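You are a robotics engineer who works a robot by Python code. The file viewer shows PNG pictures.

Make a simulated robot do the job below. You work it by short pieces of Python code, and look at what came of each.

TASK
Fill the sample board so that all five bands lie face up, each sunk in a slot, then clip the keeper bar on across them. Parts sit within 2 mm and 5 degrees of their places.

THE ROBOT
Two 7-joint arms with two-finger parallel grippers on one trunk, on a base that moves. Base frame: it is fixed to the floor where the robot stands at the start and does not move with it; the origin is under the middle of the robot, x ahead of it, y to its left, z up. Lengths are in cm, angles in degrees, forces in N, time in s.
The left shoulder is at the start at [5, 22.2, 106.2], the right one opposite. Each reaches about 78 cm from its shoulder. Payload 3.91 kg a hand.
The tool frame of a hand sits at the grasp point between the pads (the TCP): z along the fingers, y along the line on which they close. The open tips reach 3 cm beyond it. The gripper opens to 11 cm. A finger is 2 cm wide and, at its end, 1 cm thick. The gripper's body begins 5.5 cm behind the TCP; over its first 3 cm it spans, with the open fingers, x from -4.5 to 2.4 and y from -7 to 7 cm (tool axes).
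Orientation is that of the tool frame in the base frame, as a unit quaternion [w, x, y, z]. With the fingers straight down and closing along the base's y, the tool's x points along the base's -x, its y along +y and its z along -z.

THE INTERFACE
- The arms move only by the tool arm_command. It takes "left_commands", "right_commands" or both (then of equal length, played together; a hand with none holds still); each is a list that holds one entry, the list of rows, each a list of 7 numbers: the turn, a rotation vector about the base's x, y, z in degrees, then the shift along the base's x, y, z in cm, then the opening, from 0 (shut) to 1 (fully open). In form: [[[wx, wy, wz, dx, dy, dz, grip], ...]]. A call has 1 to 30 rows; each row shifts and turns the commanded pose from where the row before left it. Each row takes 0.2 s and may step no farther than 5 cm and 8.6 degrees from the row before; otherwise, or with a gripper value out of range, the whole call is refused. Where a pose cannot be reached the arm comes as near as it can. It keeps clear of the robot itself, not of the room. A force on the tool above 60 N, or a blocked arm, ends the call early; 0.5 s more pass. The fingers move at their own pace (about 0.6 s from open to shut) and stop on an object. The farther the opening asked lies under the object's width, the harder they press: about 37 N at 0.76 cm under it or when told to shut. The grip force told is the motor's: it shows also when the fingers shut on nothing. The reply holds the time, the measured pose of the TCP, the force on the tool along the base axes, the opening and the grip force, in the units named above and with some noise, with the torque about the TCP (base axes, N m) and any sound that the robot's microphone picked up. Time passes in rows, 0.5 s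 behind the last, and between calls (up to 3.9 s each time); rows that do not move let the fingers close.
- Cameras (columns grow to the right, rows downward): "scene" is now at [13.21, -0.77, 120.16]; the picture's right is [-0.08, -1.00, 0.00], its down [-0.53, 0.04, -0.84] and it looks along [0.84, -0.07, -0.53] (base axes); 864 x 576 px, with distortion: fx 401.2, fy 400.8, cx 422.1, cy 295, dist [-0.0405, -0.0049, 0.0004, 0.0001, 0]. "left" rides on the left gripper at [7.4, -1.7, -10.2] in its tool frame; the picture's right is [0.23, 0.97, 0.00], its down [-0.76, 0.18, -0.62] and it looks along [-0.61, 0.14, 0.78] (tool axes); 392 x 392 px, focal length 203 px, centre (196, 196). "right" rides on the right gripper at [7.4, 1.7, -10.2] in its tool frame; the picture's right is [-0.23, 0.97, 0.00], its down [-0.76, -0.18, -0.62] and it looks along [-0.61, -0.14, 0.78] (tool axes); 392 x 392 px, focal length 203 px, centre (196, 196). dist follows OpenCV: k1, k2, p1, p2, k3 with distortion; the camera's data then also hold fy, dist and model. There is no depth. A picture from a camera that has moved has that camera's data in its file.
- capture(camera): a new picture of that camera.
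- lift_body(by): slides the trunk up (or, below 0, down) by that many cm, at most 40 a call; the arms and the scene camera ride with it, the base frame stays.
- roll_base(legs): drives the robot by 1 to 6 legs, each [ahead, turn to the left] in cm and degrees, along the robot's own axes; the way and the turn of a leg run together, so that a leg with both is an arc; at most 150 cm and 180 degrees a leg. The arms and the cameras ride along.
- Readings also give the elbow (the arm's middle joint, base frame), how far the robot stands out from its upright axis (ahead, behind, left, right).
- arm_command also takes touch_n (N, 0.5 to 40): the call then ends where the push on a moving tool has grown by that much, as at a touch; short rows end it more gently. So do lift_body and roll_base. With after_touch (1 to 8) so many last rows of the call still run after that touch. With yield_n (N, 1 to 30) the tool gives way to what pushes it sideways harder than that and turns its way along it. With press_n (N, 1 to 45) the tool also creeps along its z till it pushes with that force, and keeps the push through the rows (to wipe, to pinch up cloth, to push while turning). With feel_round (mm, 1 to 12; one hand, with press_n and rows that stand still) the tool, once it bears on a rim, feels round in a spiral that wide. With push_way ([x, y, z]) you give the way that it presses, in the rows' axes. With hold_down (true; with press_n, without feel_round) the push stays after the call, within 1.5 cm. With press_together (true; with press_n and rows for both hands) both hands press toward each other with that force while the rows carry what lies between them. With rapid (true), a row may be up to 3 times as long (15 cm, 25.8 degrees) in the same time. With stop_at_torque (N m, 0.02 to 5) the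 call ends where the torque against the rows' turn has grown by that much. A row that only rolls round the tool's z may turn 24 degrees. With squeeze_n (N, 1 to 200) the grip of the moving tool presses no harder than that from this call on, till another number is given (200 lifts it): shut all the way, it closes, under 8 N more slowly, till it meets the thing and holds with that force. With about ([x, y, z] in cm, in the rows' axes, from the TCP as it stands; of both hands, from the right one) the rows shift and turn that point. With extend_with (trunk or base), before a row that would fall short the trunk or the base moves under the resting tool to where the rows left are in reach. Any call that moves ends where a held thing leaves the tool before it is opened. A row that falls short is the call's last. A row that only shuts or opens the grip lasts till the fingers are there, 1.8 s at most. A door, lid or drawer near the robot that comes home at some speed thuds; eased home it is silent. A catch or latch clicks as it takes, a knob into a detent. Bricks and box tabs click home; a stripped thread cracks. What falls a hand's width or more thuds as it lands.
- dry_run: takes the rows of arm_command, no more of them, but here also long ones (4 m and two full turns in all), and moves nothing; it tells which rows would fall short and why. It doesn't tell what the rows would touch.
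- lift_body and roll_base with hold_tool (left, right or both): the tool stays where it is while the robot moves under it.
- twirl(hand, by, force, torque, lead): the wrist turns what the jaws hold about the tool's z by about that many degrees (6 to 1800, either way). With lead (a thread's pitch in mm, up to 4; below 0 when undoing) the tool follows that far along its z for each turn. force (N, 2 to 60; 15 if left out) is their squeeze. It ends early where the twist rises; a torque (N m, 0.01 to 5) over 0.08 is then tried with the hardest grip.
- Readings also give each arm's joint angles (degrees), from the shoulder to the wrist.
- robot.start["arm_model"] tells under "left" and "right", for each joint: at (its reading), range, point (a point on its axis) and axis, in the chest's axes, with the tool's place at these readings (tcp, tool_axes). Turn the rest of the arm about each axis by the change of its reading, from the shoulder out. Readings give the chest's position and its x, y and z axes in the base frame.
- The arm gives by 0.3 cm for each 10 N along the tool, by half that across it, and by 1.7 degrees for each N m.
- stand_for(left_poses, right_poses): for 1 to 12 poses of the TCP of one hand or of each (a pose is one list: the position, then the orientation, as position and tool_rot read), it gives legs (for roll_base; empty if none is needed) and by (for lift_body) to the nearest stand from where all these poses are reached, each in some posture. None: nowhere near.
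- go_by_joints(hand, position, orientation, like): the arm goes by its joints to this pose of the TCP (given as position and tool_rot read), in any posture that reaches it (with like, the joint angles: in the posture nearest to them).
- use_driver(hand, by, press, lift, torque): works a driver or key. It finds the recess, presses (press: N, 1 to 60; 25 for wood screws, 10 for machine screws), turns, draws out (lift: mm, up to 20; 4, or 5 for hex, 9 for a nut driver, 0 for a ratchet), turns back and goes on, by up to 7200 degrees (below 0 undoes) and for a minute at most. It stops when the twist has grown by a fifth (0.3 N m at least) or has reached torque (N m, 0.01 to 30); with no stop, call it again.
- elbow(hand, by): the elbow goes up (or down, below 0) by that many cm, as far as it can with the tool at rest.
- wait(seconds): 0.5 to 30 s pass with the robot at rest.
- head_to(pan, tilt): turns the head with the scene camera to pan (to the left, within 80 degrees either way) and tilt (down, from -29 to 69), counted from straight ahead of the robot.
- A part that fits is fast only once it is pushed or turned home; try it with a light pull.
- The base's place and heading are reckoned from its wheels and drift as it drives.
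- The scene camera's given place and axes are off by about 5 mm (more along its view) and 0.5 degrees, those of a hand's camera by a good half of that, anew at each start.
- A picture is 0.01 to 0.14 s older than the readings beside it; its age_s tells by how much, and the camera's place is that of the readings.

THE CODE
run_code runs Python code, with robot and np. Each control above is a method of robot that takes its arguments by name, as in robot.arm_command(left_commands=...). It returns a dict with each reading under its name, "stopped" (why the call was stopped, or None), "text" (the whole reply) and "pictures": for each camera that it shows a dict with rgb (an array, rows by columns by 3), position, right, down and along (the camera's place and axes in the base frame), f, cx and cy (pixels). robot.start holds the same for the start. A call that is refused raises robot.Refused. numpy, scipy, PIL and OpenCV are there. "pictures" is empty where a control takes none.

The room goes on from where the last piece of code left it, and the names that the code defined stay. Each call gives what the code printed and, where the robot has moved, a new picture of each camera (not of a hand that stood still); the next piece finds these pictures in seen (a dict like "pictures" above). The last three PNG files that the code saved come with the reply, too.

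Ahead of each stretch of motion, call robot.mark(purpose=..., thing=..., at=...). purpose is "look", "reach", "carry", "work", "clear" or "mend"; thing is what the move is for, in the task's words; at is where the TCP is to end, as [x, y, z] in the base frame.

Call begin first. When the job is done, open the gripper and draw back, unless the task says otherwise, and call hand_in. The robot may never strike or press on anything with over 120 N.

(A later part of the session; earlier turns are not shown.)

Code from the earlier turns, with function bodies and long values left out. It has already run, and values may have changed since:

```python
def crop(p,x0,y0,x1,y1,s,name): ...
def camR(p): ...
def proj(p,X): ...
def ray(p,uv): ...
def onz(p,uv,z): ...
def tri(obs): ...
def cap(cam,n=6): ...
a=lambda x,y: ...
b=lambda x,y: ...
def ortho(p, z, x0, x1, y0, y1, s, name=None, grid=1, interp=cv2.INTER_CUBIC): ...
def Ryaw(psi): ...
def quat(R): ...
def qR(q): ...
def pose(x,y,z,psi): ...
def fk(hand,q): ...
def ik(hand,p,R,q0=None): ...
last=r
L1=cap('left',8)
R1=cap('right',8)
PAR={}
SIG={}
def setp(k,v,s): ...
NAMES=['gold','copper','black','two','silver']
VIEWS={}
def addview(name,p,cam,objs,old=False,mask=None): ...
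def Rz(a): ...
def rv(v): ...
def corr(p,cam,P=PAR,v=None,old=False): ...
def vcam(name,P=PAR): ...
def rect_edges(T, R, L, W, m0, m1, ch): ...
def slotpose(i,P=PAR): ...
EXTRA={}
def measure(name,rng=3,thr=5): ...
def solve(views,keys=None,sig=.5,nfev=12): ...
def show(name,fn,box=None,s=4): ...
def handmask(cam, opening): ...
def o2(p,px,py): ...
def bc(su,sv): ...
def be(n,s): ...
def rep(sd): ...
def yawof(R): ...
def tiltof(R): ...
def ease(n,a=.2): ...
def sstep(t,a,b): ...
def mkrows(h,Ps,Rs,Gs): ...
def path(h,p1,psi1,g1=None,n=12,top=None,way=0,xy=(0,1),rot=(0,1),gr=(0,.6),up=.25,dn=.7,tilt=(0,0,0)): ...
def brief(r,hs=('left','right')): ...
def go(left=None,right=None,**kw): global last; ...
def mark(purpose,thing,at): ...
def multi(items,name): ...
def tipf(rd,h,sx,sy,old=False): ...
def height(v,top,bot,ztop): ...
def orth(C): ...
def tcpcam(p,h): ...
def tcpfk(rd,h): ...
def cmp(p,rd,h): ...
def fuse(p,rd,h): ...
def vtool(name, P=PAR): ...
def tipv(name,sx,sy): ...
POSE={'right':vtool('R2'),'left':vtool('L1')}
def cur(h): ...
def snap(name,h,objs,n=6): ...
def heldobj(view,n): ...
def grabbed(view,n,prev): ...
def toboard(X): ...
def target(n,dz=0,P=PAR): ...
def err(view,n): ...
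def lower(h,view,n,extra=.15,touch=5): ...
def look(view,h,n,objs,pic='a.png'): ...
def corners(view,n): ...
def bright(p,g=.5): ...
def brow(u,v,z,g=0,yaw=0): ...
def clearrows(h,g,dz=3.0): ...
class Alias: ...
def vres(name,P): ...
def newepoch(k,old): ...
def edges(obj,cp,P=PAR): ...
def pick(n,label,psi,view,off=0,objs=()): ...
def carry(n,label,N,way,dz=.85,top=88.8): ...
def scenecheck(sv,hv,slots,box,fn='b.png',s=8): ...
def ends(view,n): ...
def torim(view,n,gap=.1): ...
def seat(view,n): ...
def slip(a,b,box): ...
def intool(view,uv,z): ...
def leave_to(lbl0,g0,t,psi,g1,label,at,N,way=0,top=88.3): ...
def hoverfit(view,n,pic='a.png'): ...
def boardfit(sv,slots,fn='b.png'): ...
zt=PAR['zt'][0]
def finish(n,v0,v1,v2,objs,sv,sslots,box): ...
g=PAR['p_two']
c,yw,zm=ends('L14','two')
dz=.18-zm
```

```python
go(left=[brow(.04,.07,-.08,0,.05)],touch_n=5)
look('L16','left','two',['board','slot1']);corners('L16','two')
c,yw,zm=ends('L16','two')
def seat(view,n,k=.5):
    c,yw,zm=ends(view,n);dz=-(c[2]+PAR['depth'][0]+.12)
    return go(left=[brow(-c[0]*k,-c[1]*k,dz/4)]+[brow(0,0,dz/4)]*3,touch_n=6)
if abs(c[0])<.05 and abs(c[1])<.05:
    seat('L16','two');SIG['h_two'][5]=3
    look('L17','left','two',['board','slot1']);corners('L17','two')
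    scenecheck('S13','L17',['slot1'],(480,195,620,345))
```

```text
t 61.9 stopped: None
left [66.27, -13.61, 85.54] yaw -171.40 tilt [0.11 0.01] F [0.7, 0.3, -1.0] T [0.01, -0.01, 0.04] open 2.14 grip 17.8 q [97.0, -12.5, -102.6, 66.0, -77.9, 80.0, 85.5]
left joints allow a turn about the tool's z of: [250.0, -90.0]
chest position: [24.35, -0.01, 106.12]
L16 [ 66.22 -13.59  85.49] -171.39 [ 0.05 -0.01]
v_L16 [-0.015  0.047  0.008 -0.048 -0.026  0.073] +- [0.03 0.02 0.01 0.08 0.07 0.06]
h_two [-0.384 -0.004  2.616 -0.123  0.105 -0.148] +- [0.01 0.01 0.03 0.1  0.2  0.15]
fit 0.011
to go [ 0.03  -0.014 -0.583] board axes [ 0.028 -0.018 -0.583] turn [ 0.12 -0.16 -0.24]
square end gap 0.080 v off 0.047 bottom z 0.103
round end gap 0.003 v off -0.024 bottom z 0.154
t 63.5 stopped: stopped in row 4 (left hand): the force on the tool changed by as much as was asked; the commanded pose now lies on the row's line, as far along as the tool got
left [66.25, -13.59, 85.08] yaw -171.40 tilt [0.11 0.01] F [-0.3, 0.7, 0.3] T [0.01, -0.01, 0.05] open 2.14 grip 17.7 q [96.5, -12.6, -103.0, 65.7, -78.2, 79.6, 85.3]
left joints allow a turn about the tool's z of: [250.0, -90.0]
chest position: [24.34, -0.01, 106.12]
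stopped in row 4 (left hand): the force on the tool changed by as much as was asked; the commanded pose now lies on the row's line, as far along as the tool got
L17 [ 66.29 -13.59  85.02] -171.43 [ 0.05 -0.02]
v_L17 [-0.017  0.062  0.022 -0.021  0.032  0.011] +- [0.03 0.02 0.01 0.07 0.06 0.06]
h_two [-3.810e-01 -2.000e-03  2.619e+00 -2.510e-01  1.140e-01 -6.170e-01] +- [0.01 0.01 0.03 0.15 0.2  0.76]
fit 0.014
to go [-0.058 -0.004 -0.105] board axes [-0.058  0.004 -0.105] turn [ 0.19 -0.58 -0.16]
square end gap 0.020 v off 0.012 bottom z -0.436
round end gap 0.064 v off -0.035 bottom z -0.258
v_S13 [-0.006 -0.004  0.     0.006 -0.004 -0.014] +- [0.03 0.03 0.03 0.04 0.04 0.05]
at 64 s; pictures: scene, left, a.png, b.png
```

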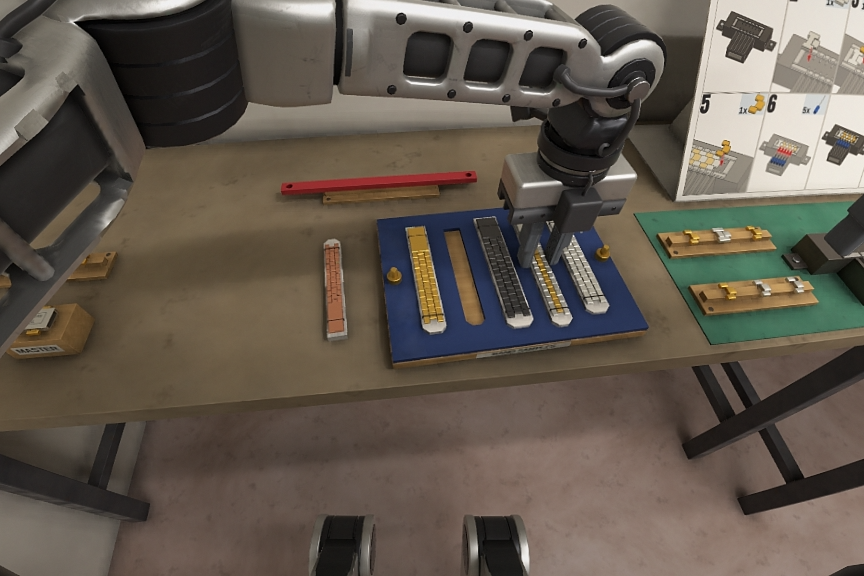

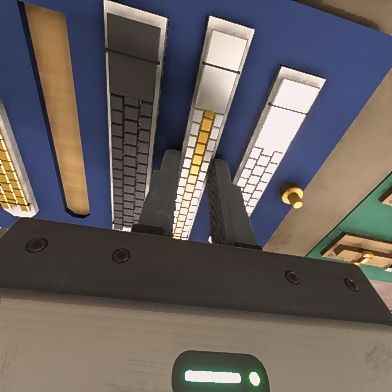

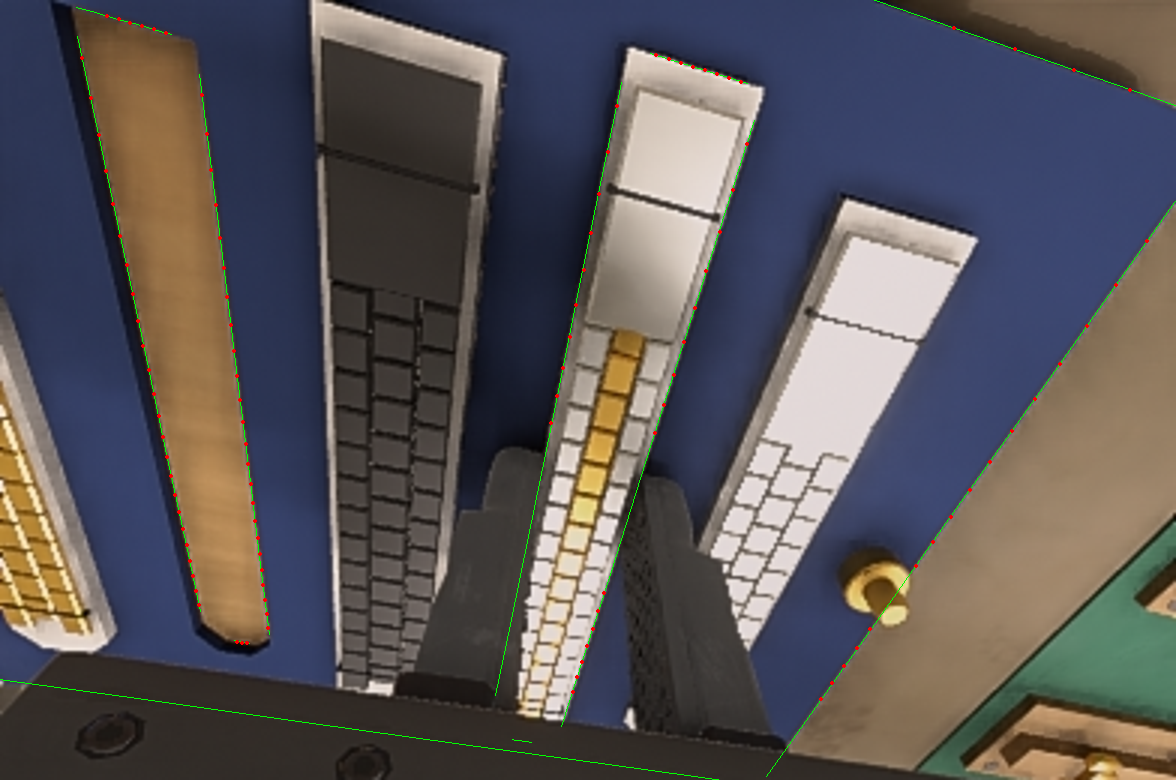

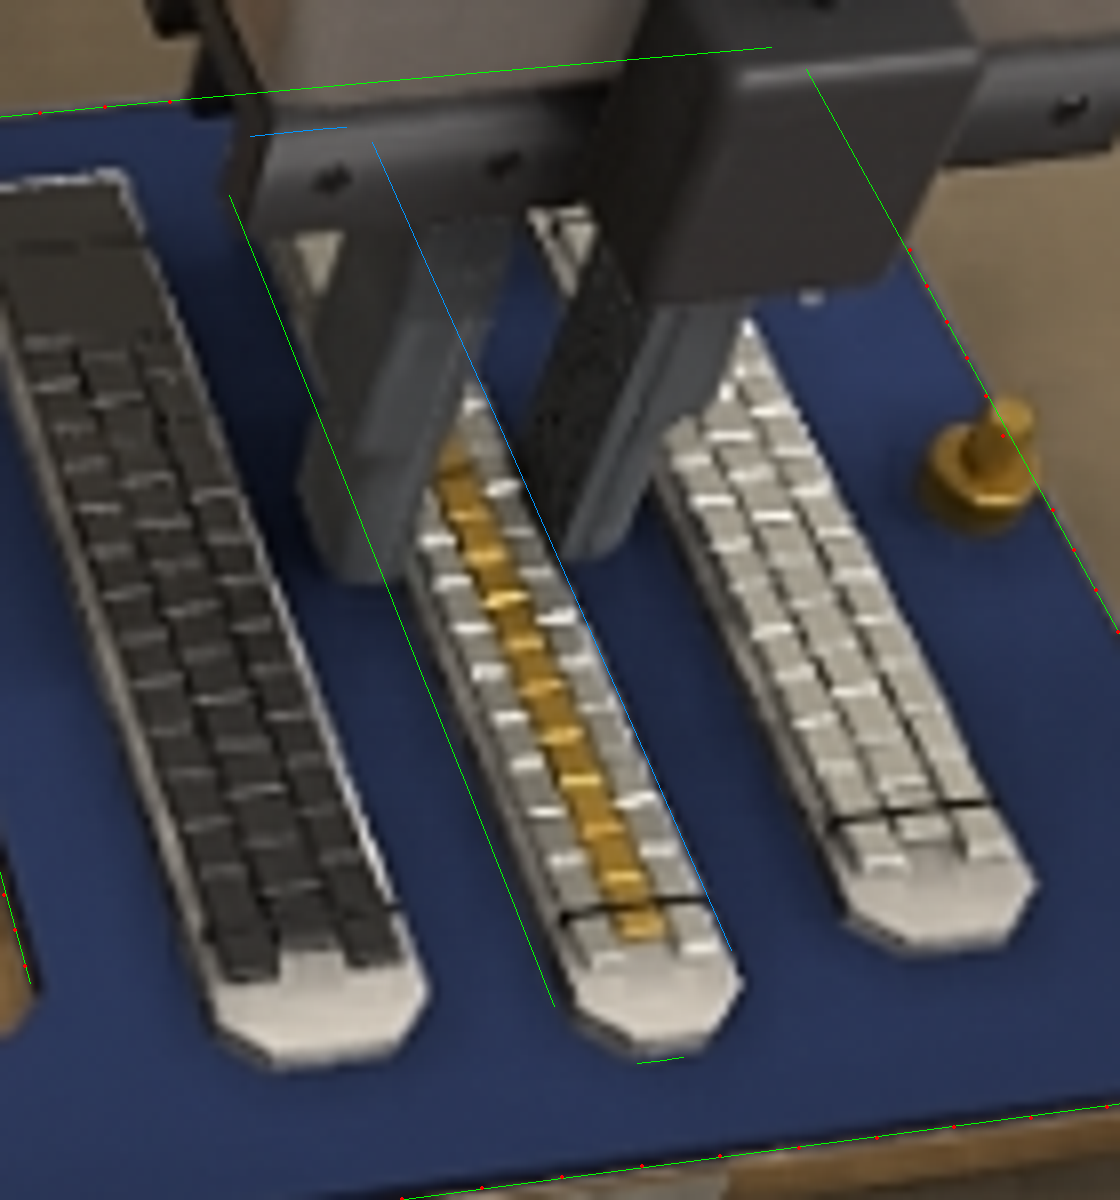

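```python
g=PAR['p_copper']
leave_to('two-tone band',.232,[g[0],g[1],zt+6.2],g[2]+180,.29,'copper band',[g[0],g[1],zt+3.5],12)
hoverfit('L18','copper');boardfit('S14',['slot1'])
```

```text
every row is in reach
t 65.0 stopped: None
left [66.11, -13.53, 87.39] yaw -171.28 tilt [0.11 0.01] F [-0.8, 0.6, -0.2] T [0.0, 0.02, 0.02] open 2.66 grip 0.0 q [98.8, -12.2, -101.2, 66.1, -76.7, 81.8, 85.3]
left joints allow a turn about the tool's z of: [250.0, -90.0]
chest position: [24.34, -0.02, 106.12]
t 67.3 stopped: None
left [63.52, 9.5, 86.25] yaw -170.48 tilt [-0.1  -0.12] F [-1.3, 0.1, -0.7] T [-0.02, 0.0, -0.01] open 3.25 grip 0.0 q [102.2, 33.0, -105.8, 111.0, -83.5, 77.9, 85.8]
left joints allow a turn about the tool's z of: [250.0, -100.0]
chest position: [24.34, -0.02, 106.12]
L18 [63.66  9.55 86.23] -170.45 [-0.1 -0.1]
v_L18 [ 0.     0.026 -0.028 -0.026 -0.002 -0.002] +- [0.06 0.05 0.05 0.1  0.1  0.1 ]
p_copper [63.732  9.663  9.662] +- [0.07 0.07 0.16]
d_copper [13.912  1.993] +- [0.03 0.01]
board moved [-0.008  0.001 -0.003]
at 67 s; pictures: scene, left, a.png, b.png
```

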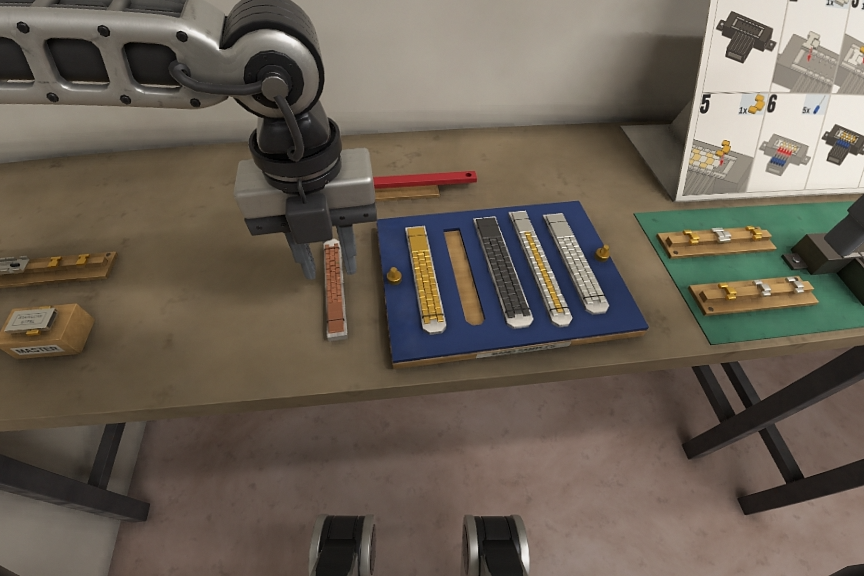

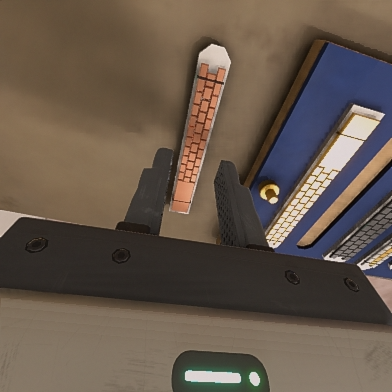

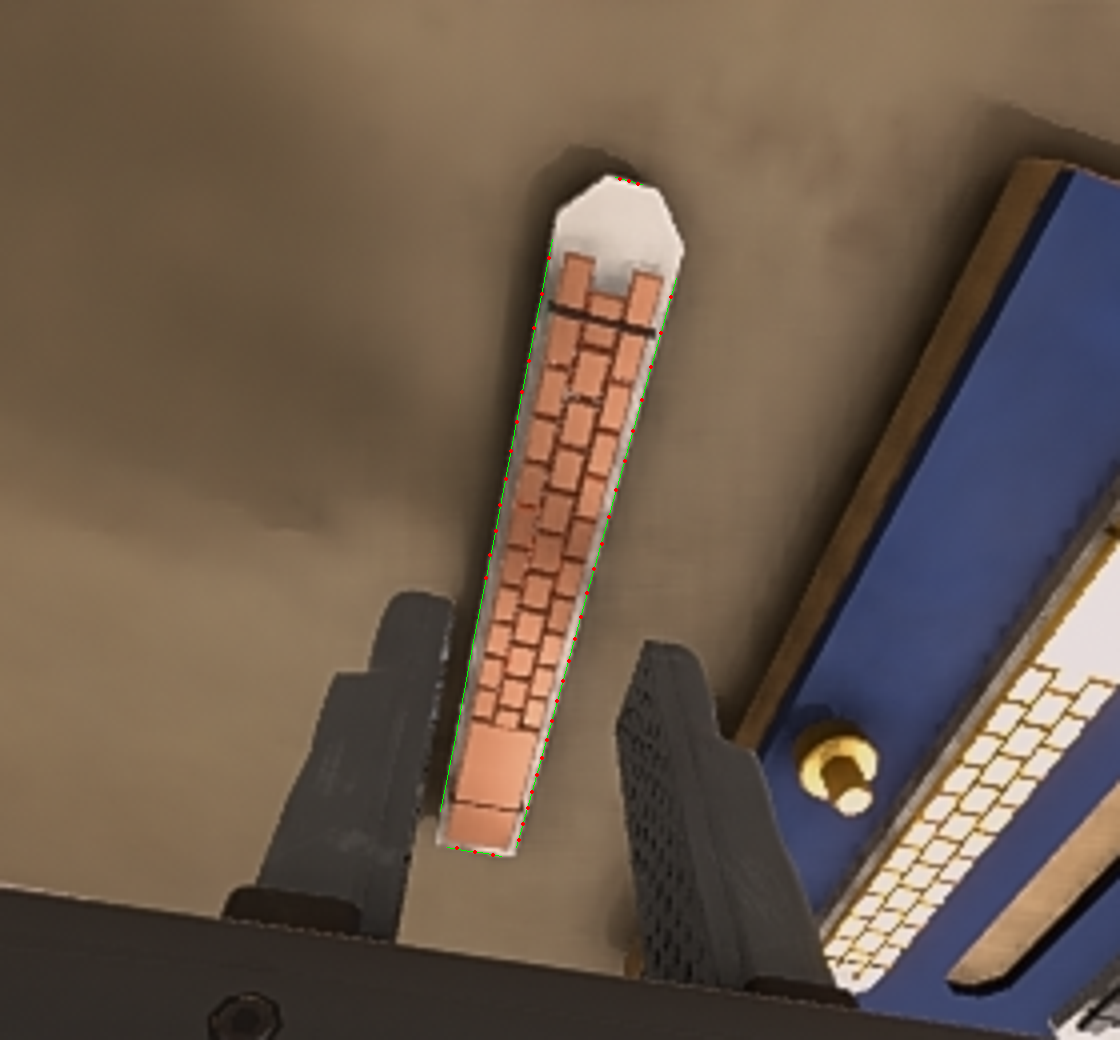

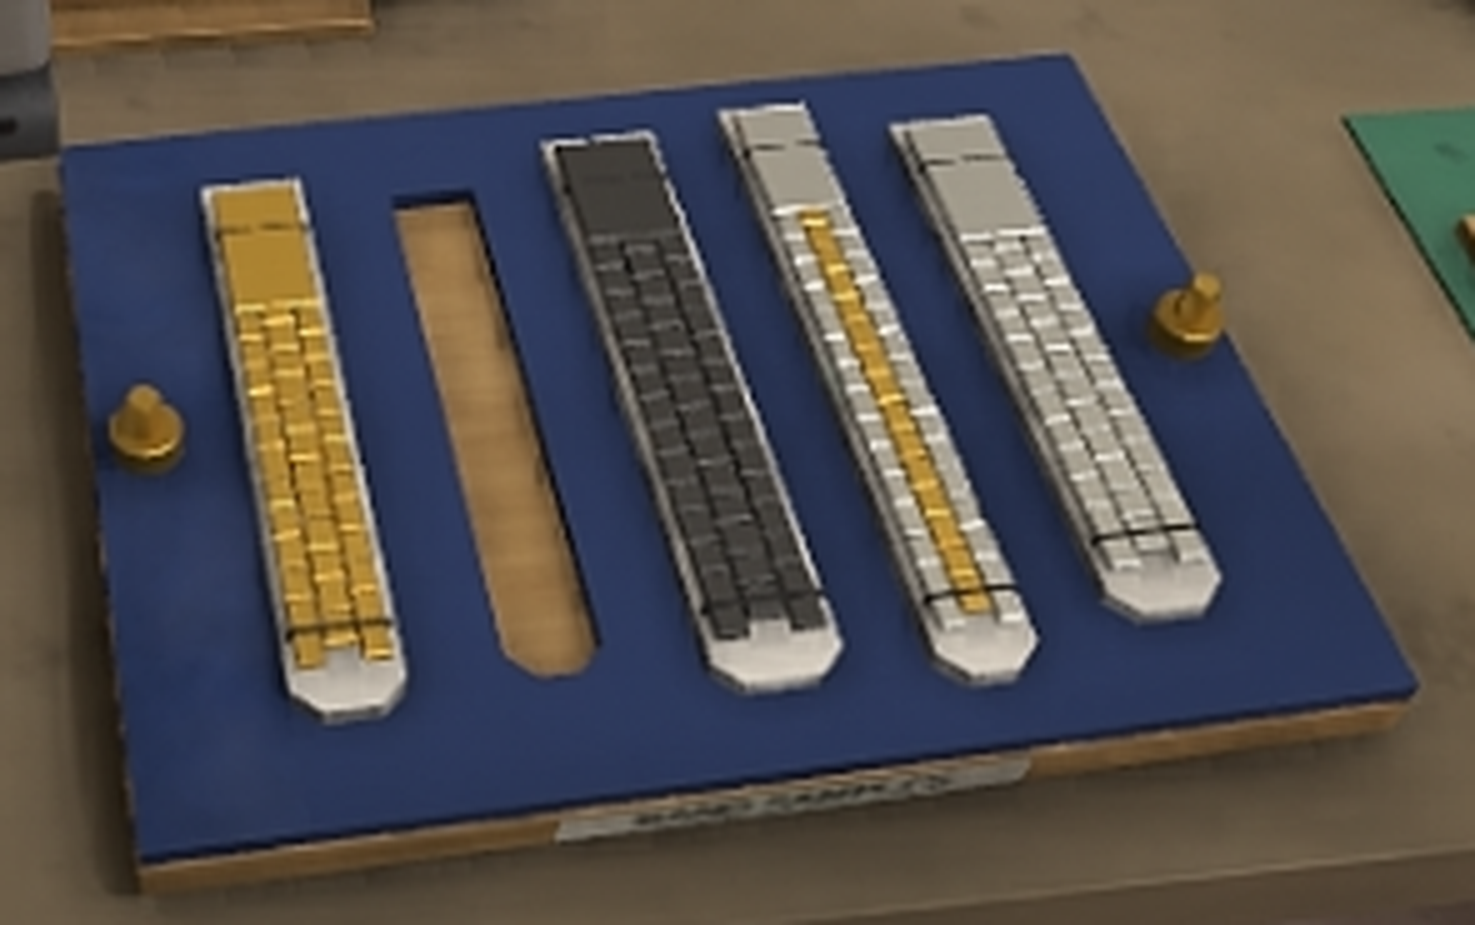

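```python
def inobj(n):
    i=NAMES.index(n);setp('i_'+n,[0,0,0,.39,0],[.05,.04,.25,.04,.1])
    def f(cp,P):
        T,a=slotpose(i,P);e=P['i_'+n];B=Rz(a+e[2])@rv([0,e[4],0]);T=T+Rz(a)@[e[0],e[1],e[3]];out={}
        for k,(A,E,nn) in rect_edges(T,B,*P['d_'+n],.4,.3,.6).items():
            tt=(cp-A)@nn/(cp-A)[2]
            out[k]=(A,E,nn,(.4,.4,.2) if .03>tt>{'l':-.45,'r':-.45,'s':-1.3,'n':-2}[k] else None)
        T,a=slotpose(i,P)
        for k,(A,E,nn) in rect_edges(T,Rz(a),P['sL'][i],P['sW'][i],.4,.35,.6).items():
            out['rim'+k]=(A,E,nn,(1,0,-1) if (cp-A)@nn/(cp-A)[2]>.3 and k in'lr' else None)
        return out
    EXTRA['in_'+n]=f
for n in NAMES:inobj(n)
for v,ns in(('L9',['gold','silver']),('L10',['gold','silver']),('L14',['gold','black','silver']),('L16',['gold','black','silver']),('S14',['gold','black','two','silver'])):
    VIEWS[v]['objs']=[o for o in VIEWS[v]['objs'] if o[:4]!='held']+['in_'+n for n in ns];measure(v,1.5)
rep(solve(['L9','L10','L14','L16','S14'],['i_'+n for n in NAMES if n!='copper']+['v_S14']))
pick('copper','copper band',PAR['p_copper'][2]+180,'L19',-.3)
assert 1.8<last['left_opening']<2.1
POSE['left']=vtool('L19')
carry('copper','copper band',30,-1,dz=.85)
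OB=['board','in_gold','in_black','in_two']
look('L20','left','copper',OB);corners('L20','copper')
scenecheck('S15','L20',[],(400,205,530,345))
```

```text
i_gold [-0.028  0.015  0.083  0.42   0.02 ] +- [0.01 0.01 0.15 0.03 0.1 ]
i_black [0.021 0.005 0.269 0.48  0.017] +- [0.   0.01 0.06 0.02 0.09]
i_two [-0.021 -0.     0.002  0.404  0.013] +- [0.04 0.04 0.25 0.04 0.1 ]
i_silver [0.024 0.    0.016 0.436 0.037] +- [0.01 0.04 0.23 0.02 0.1 ]
v_S14 [-0.02   0.006  0.033  0.015  0.008 -0.007] +- [0.03 0.03 0.02 0.04 0.04 0.04]
t 68.9 stopped: None
left [63.59, 9.7, 83.71] yaw -170.48 tilt [-0.1  -0.12] F [0.5, -0.8, -0.7] T [-0.01, -0.02, 0.01] open 3.25 grip 0.1 q [100.4, 32.5, -108.6, 111.2, -86.4, 74.8, 86.7]
left joints allow a turn about the tool's z of: [250.0, -80.0]
chest position: [24.28, -0.14, 106.14]
L19a [63.52  9.7  83.74] -170.38 [-0.11 -0.09]
off [-0.013 -0.035 -0.075]
t 70.1 stopped: None
left [63.48, 9.63, 83.66] yaw -170.48 tilt [ 0.01 -0.11] F [-0.7, 0.6, -0.1] T [0.03, -0.03, -0.03] open 1.95 grip 17.8 q [100.3, 32.5, -108.6, 111.2, -86.5, 74.7, 86.7]
left joints allow a turn about the tool's z of: [250.0, -80.0]
chest position: [24.28, -0.15, 106.14]
L19 [63.44  9.62 83.67] -170.37 [ 0.01 -0.04]
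before [0.28  0.026 2.749] -179.94 [ 0.13  0.04 -0.  ]
v_L19 [-0. -0.  0. -0.  0.  0.] +- [0.06 0.06 0.06 0.1  0.1  0.1 ]
h_copper [ 2.88000e-01  1.10000e-02  2.74300e+00 -1.79911e+02  1.48000e-01
  3.10000e-02] +- [0.01 0.01 0.03 0.11 0.2  0.15]
[63.4448957   9.61660249 83.67144999]
v_L19 [-0.  0. -0.  0.  0. -0.] +- [0.06 0.06 0.06 0.1  0.1  0.1 ]
h_copper [ 2.8800e-01  0.0000e+00  2.6750e+00 -1.7994e+02  1.2700e-01  4.1000e-02] +- [0.01 0.01 0.03 0.11 0.2  0.15]
every row is in reach
t 76.4 stopped: None
left [65.05, -4.82, 85.81] yaw 8.02 tilt [0.11 0.01] F [1.0, 0.1, -0.4] T [0.0, -0.03, 0.01] open 1.95 grip 17.9 q [93.7, 6.2, -96.5, 88.8, -86.2, 84.1, -89.3]
left joints allow a turn about the tool's z of: [80.0, -260.0]
chest position: [24.26, -0.09, 106.07]
L20 [65.02 -4.87 85.8 ] 8.12 [0.1  0.05]
v_L20 [-0.006  0.007 -0.013 -0.015  0.003 -0.081] +- [0.02 0.02 0.01 0.07 0.07 0.06]
h_copper [ 2.92000e-01  0.00000e+00  2.67100e+00 -1.79976e+02  1.41000e-01
  3.50000e-02] +- [0.01 0.01 0.03 0.11 0.2  0.15]
fit 0.096
to go [-0.156 -0.059 -0.824] board axes [-0.163 -0.037 -0.824] turn [ 0.07  0.03 -0.04]
square end gap -0.120 v off 0.037 bottom z 0.371
round end gap 0.209 v off 0.027 bottom z 0.365
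v_S15 [-0.007 -0.005  0.004  0.016 -0.01  -0.014] +- [0.03 0.03 0.03 0.04 0.04 0.05]
at 76 s; pictures: scene, left, a.png, b.png
```

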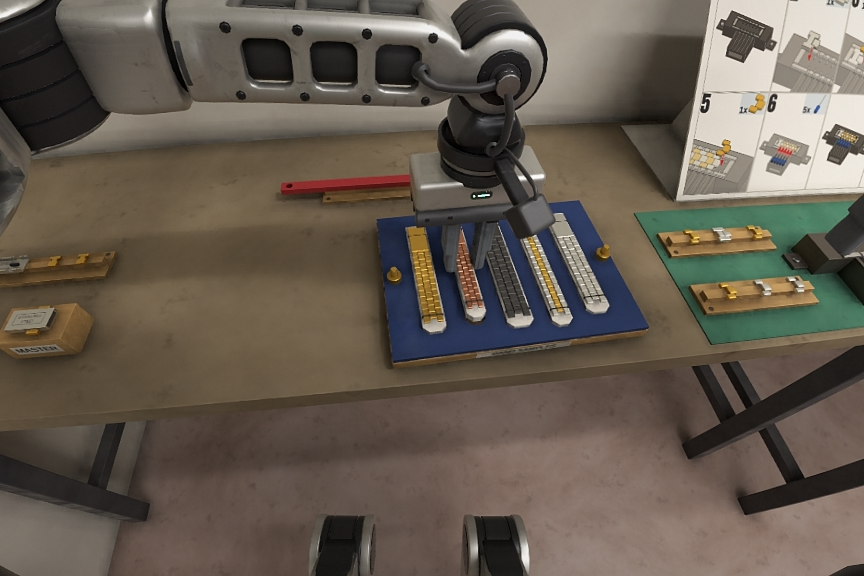

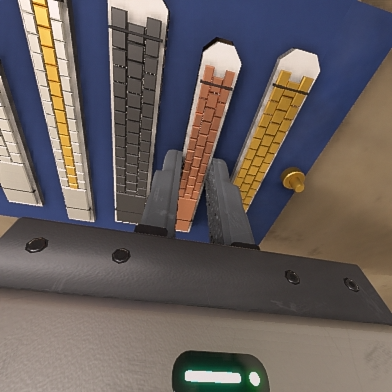

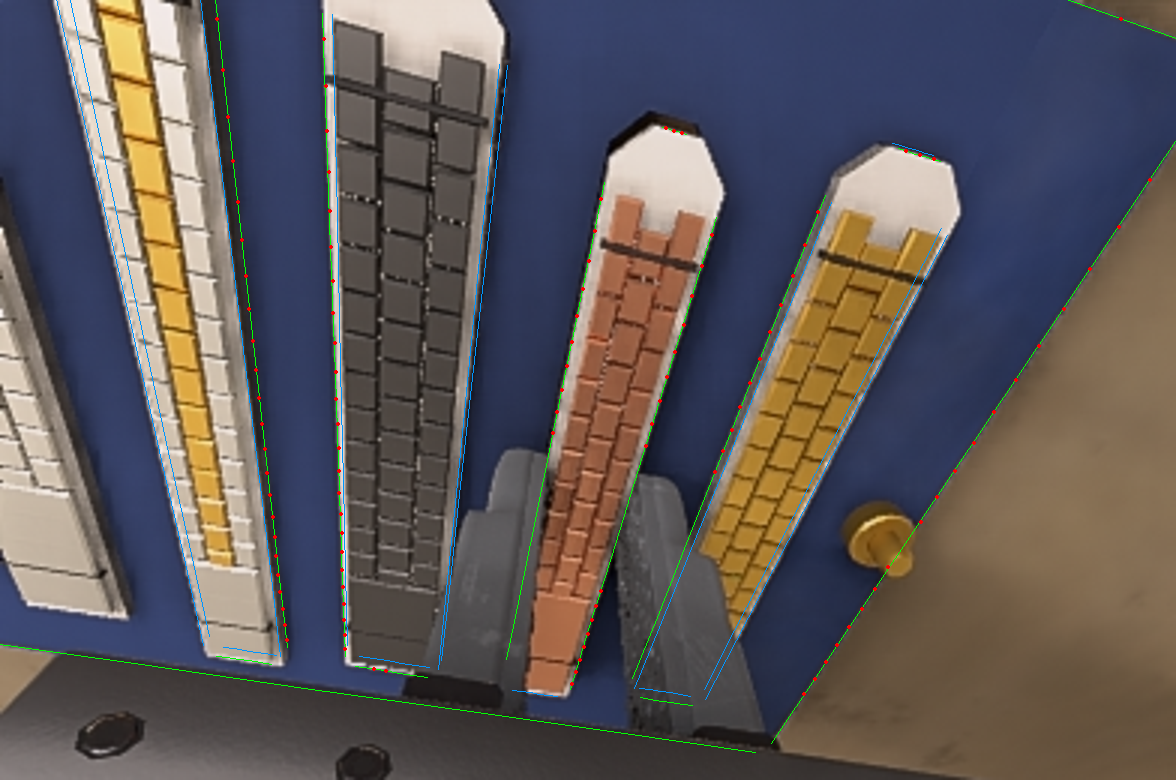

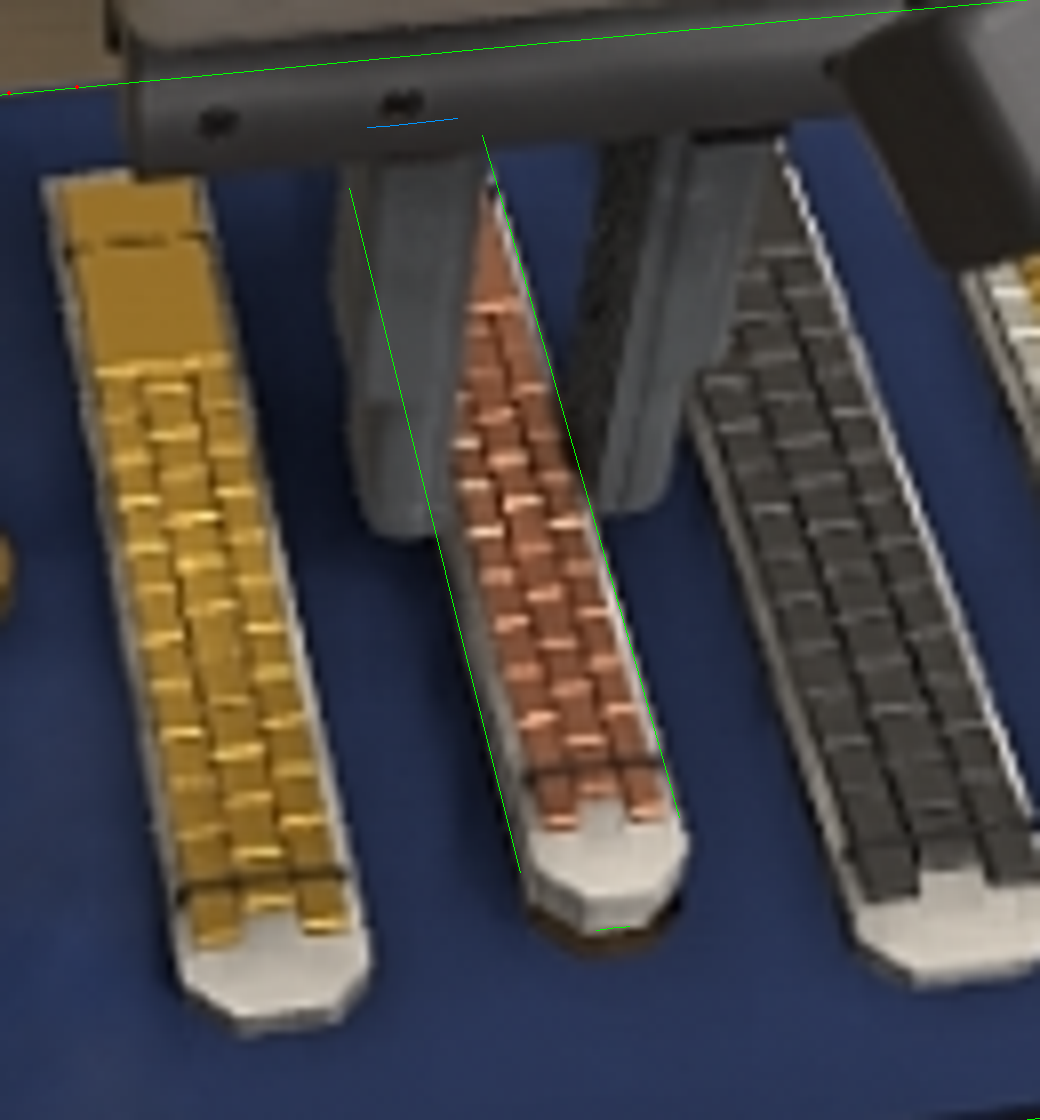

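```python
torim('L20','copper',.13)
look('L21','left','copper',OB);corners('L21','copper')
c,yw,zm=ends('L21','copper')
if abs(c[0])<.05 and abs(c[1])<.05:
    seat('L21','copper');SIG['h_copper'][5]=3
    look('L22','left','copper',OB);corners('L22','copper')
    scenecheck('S16','L22',[],(400,205,530,345))
```

```text
t 77.2 stopped: None
left [64.71, -4.92, 85.69] yaw 8.02 tilt [0.11 0.01] F [0.1, -0.8, -0.2] T [-0.03, 0.03, 0.01] open 1.95 grip 17.8 q [93.5, 6.3, -96.6, 89.4, -86.4, 83.9, -88.8]
left joints allow a turn about the tool's z of: [80.0, -260.0]
chest position: [24.26, -0.09, 106.07]
L21 [64.7  -4.89 85.64] 8.15 [ 0.1 -0. ]
v_L21 [-0.019  0.024  0.058  0.015 -0.003 -0.066] +- [0.02 0.02 0.01 0.08 0.07 0.07]
h_copper [ 2.92000e-01  1.00000e-03  2.67100e+00 -1.79966e+02  1.38000e-01
  3.60000e-02] +- [0.01 0.01 0.03 0.11 0.2  0.15]
fit 0.097
to go [ 0.106 -0.044 -0.616] board axes [ 0.098 -0.059 -0.616] turn [ 0.07  0.06 -0.05]
square end gap 0.140 v off 0.060 bottom z 0.166
round end gap -0.051 v off 0.047 bottom z 0.154
at 77 s; pictures: scene, a.png
```

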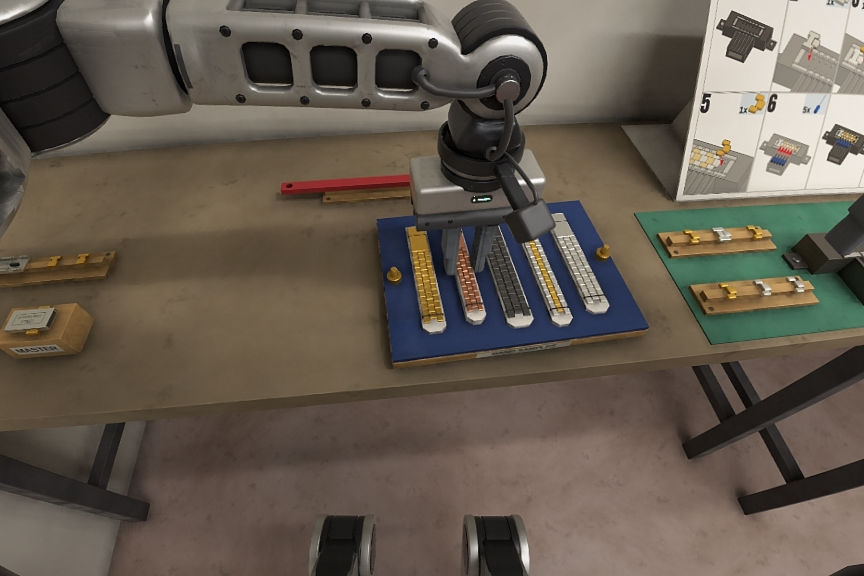

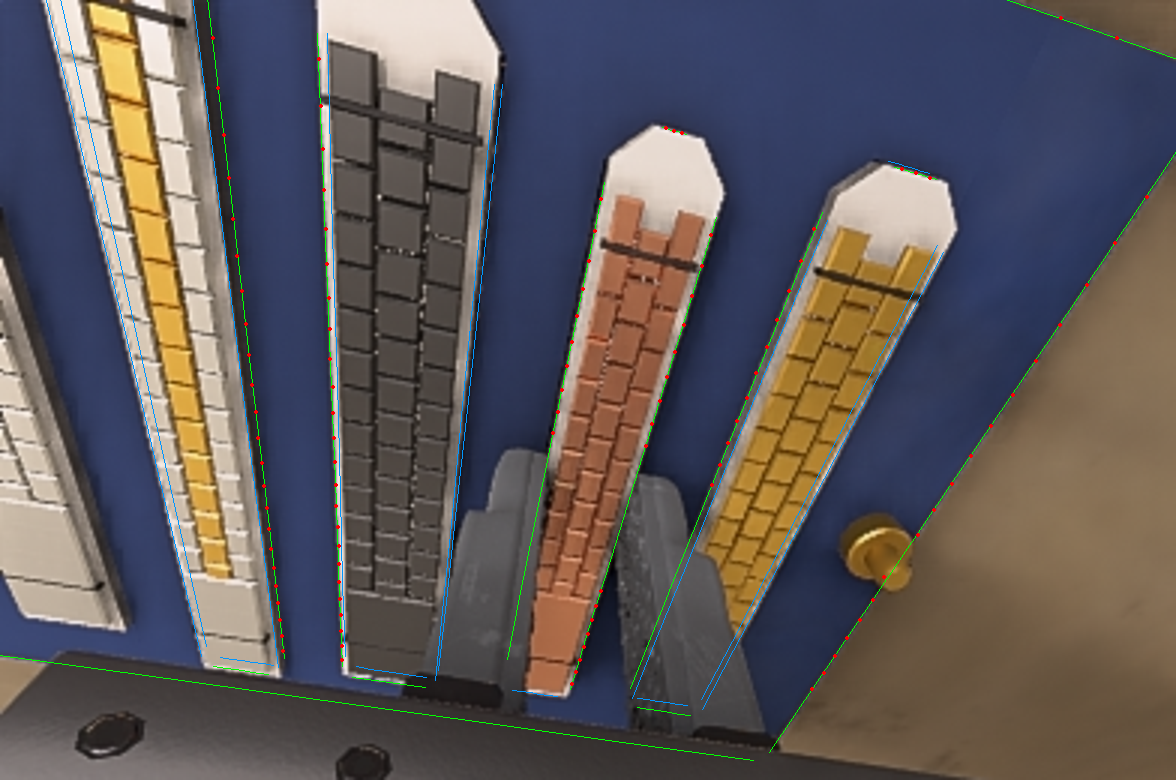

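```python
go(left=[brow(.05,-.035,-.08)],touch_n=5)
look('L22','left','copper',OB);corners('L22','copper')
c,yw,zm=ends('L22','copper')
if abs(c[0])<.04 and abs(c[1])<.05:
    seat('L22','copper',0);SIG['h_copper'][5]=3
    look('L23','left','copper',OB);corners('L23','copper')
    scenecheck('S16','L23',[],(400,205,530,345))
```

```text
t 77.9 stopped: None
left [64.63, -4.98, 85.51] yaw 8.02 tilt [0.11 0.01] F [-0.1, 0.1, -1.2] T [0.0, 0.03, -0.03] open 1.95 grip 17.8 q [93.4, 6.1, -96.7, 89.0, -86.5, 83.8, -88.9]
left joints allow a turn about the tool's z of: [80.0, -260.0]
chest position: [24.26, -0.09, 106.07]
L22 [64.78 -5.06 85.47] 8.15 [0.09 0.06]
v_L22 [ 0.061  0.067  0.05   0.003  0.015 -0.074] +- [0.02 0.02 0.01 0.08 0.07 0.07]
h_copper [ 2.91000e-01  3.00000e-03  2.67500e+00 -1.79999e+02  1.28000e-01
  4.10000e-02] +- [0.01 0.01 0.03 0.11 0.2  0.15]
fit 0.095
to go [ 0.028  0.032 -0.475] board axes [ 0.032  0.028 -0.475] turn [ 0.07  0.01 -0.04]
square end gap 0.077 v off -0.027 bottom z 0.020
round end gap 0.013 v off -0.038 bottom z 0.019
t 78.9 stopped: None
left [64.84, -4.96, 85.2] yaw 8.02 tilt [0.11 0.01] F [0.6, 0.6, 0.7] T [0.0, 0.06, 0.0] open 1.95 grip 17.8 q [93.0, 6.1, -97.0, 88.9, -86.8, 83.4, -89.1]
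left joints allow a turn about the tool's z of: [80.0, -260.0]
chest position: [24.26, -0.08, 106.07]
L23 [64.86 -4.96 85.14] 8.19 [ 0.06 -0.01]
v_L23 [ 0.014  0.01   0.082  0.039  0.    -0.052] +- [0.02 0.02 0.01 0.08 0.07 0.07]
h_copper [ 2.96000e-01  4.00000e-03  2.67800e+00 -1.80152e+02  1.18000e-01
  7.90000e-01] +- [0.01 0.01 0.03 0.21 0.2  1.11]
fit 0.101
to go [-0.007  0.001 -0.082] board axes [-0.007  0.002 -0.082] turn [-0.01  0.78  0.09]
square end gap -0.009 v off -0.019 bottom z -0.283
round end gap 0.100 v off 0.003 bottom z -0.472
v_S16 [-0.004 -0.002  0.004  0.003 -0.005 -0.016] +- [0.03 0.03 0.03 0.04 0.04 0.05]
at 79 s; pictures: scene, left, a.png, b.png
```

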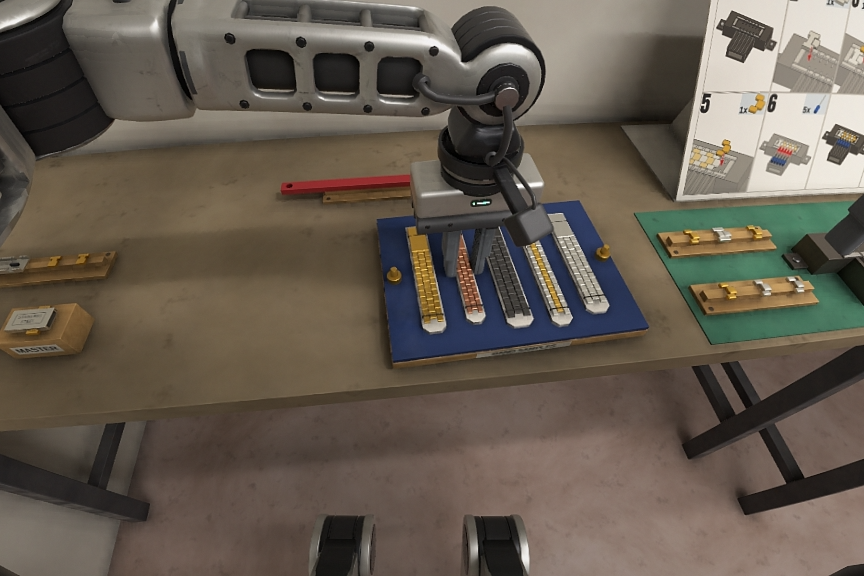

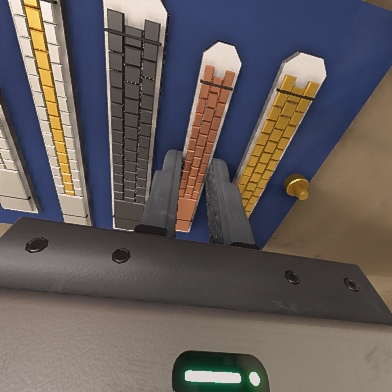

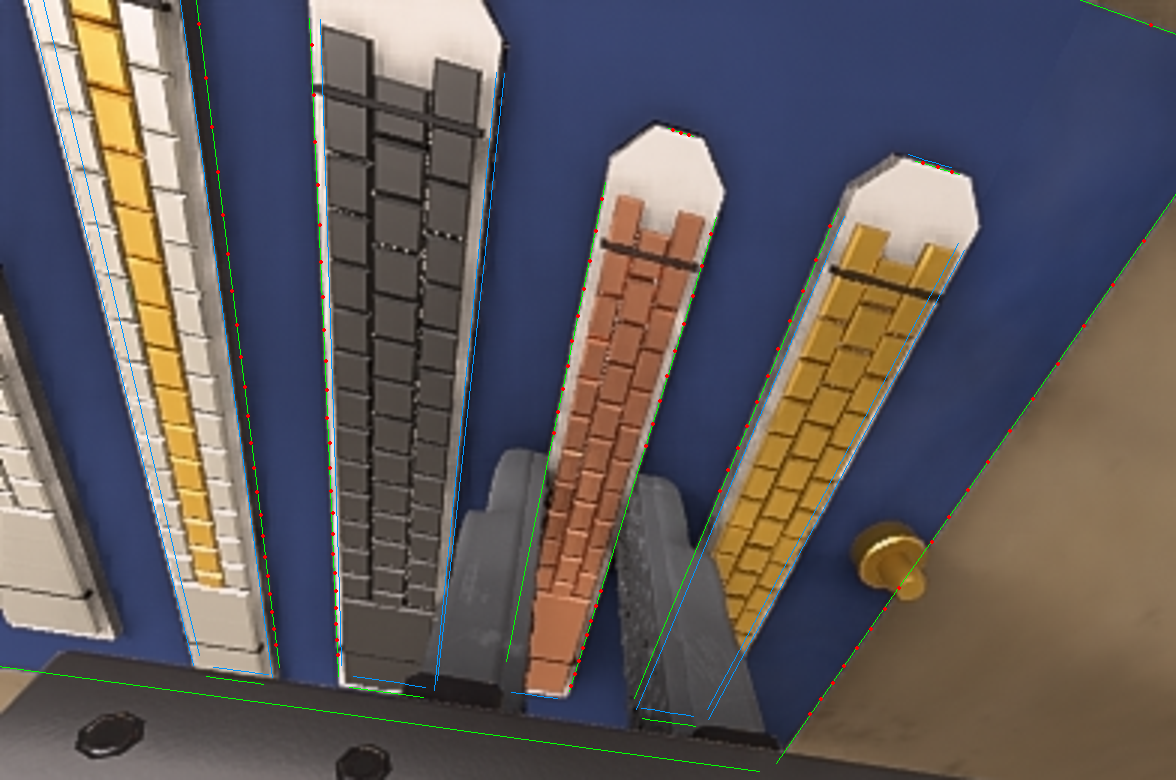

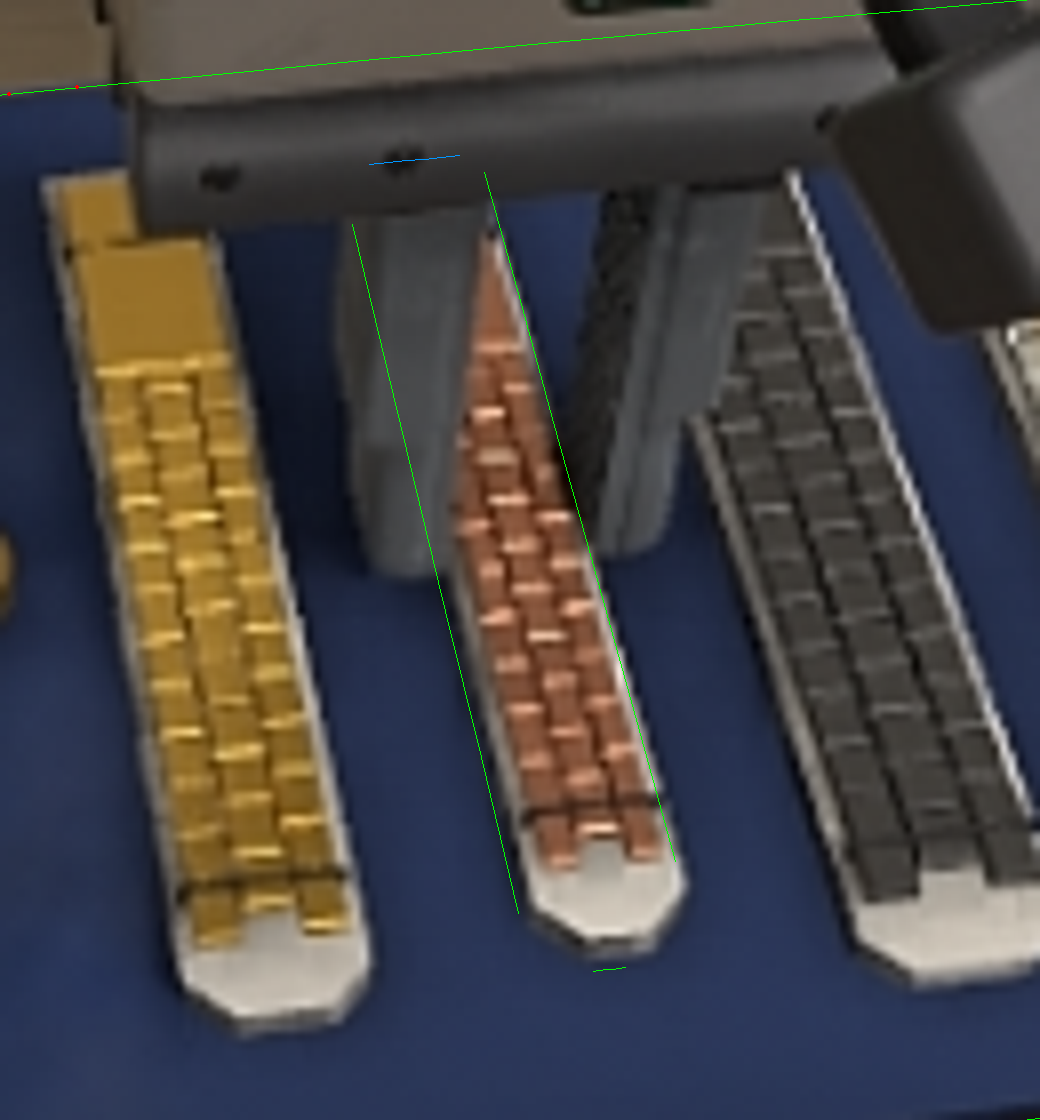

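```python
for v in VIEWS.values():v.setdefault('al',{})
hl,e1=tri([(vcam('S1'),(270+138/7-.5,155+224/7-.5)),(vcam('L2'),(216/4-.5,207/4-.5)),(vcam('L1'),o2(L1,438,130)),(vcam('R1'),o2(R1,447,136))])
hr,e2=tri([(vcam('S1'),(270+1388/7-.5,155+145/7-.5)),(vcam('R1'),o2(R1,1065,73))])
print(hl,e1,hr,e2,np.linalg.norm(hl-hr))
hr=onz(vcam('S1'),(270+1388/7-.5,155+145/7-.5),hl[2])[0];print(hr,np.linalg.norm(hl-hr))
setp('bar',[*((hl+hr)/2),np.degrees(np.arctan2(*(hl-hr)[1::-1]))],[.3,.3,.3,1]);setp('bard',[26.3,1.6,.8],[.5,.3,.3])
def baredges(T,B,cp,P):
    out={};up=B[:,2];L,W,H=P['bard']
    for k,(A,E,nn) in rect_edges(T,B,L,W,.3,.3,0).items():
        tt=(cp-A)@nn/((cp-A)@up)
        segs=[(0,1)] if k in'sn' else [(0,.25),(.25,.5),(.5,.75),(.75,1)]
        for j,(a,b) in enumerate(segs):
            A1,E1=A+(E-A)*a,A+(E-A)*b;dn=up*H*(tt>0)
            out[k+str(j)]=(A1-dn,E1-dn,nn,(1,-1.8,.8))
            out['t'+k+str(j)]=(A1,E1,nn,(1,0,0) if tt>.6 else None)
    return out
EXTRA['bar']=lambda cp,P:baredges(P['bar'][:3],Rz(P['bar'][3]),cp,P)
for v in ['S1','L1','R1','L2']:
    VIEWS['b'+v]=dict(VIEWS[v],objs=['bar'],pts=[]);setp('v_b'+v,PAR['v_'+v],[.01]*3+[.02]*3)
BV=['bS1','bL1','bR1','bL2']
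for rng in(3,1.5):
    for v in BV:measure(v,rng)
    sd=solve(BV,['bar','bard'])
rep(sd)
show('bS1','a.png',(270,155,490,220),7);show('bL2','b.png',(0,0,120,110),7)
```

```text
[79.13745637 17.37947057 82.27035612] [array([-0.,  0.]), array([0.7, 0.5]), array([-0.1, -0. ]), array([-0. ,  0.2])] [81.72947378 -6.78506852 82.18404724] [array([-0., -0.]), array([-0., -0.])] 24.3033115674925
[81.61329617 -6.772562   82.27035612] 24.27860086921611
bar [80.47   5.305 82.133 95.88 ] +- [0.02 0.02 0.02 0.05]
bard [26.536  1.62   0.678] +- [0.04 0.01 0.02]
at 79 s; pictures: a.png, b.png
```

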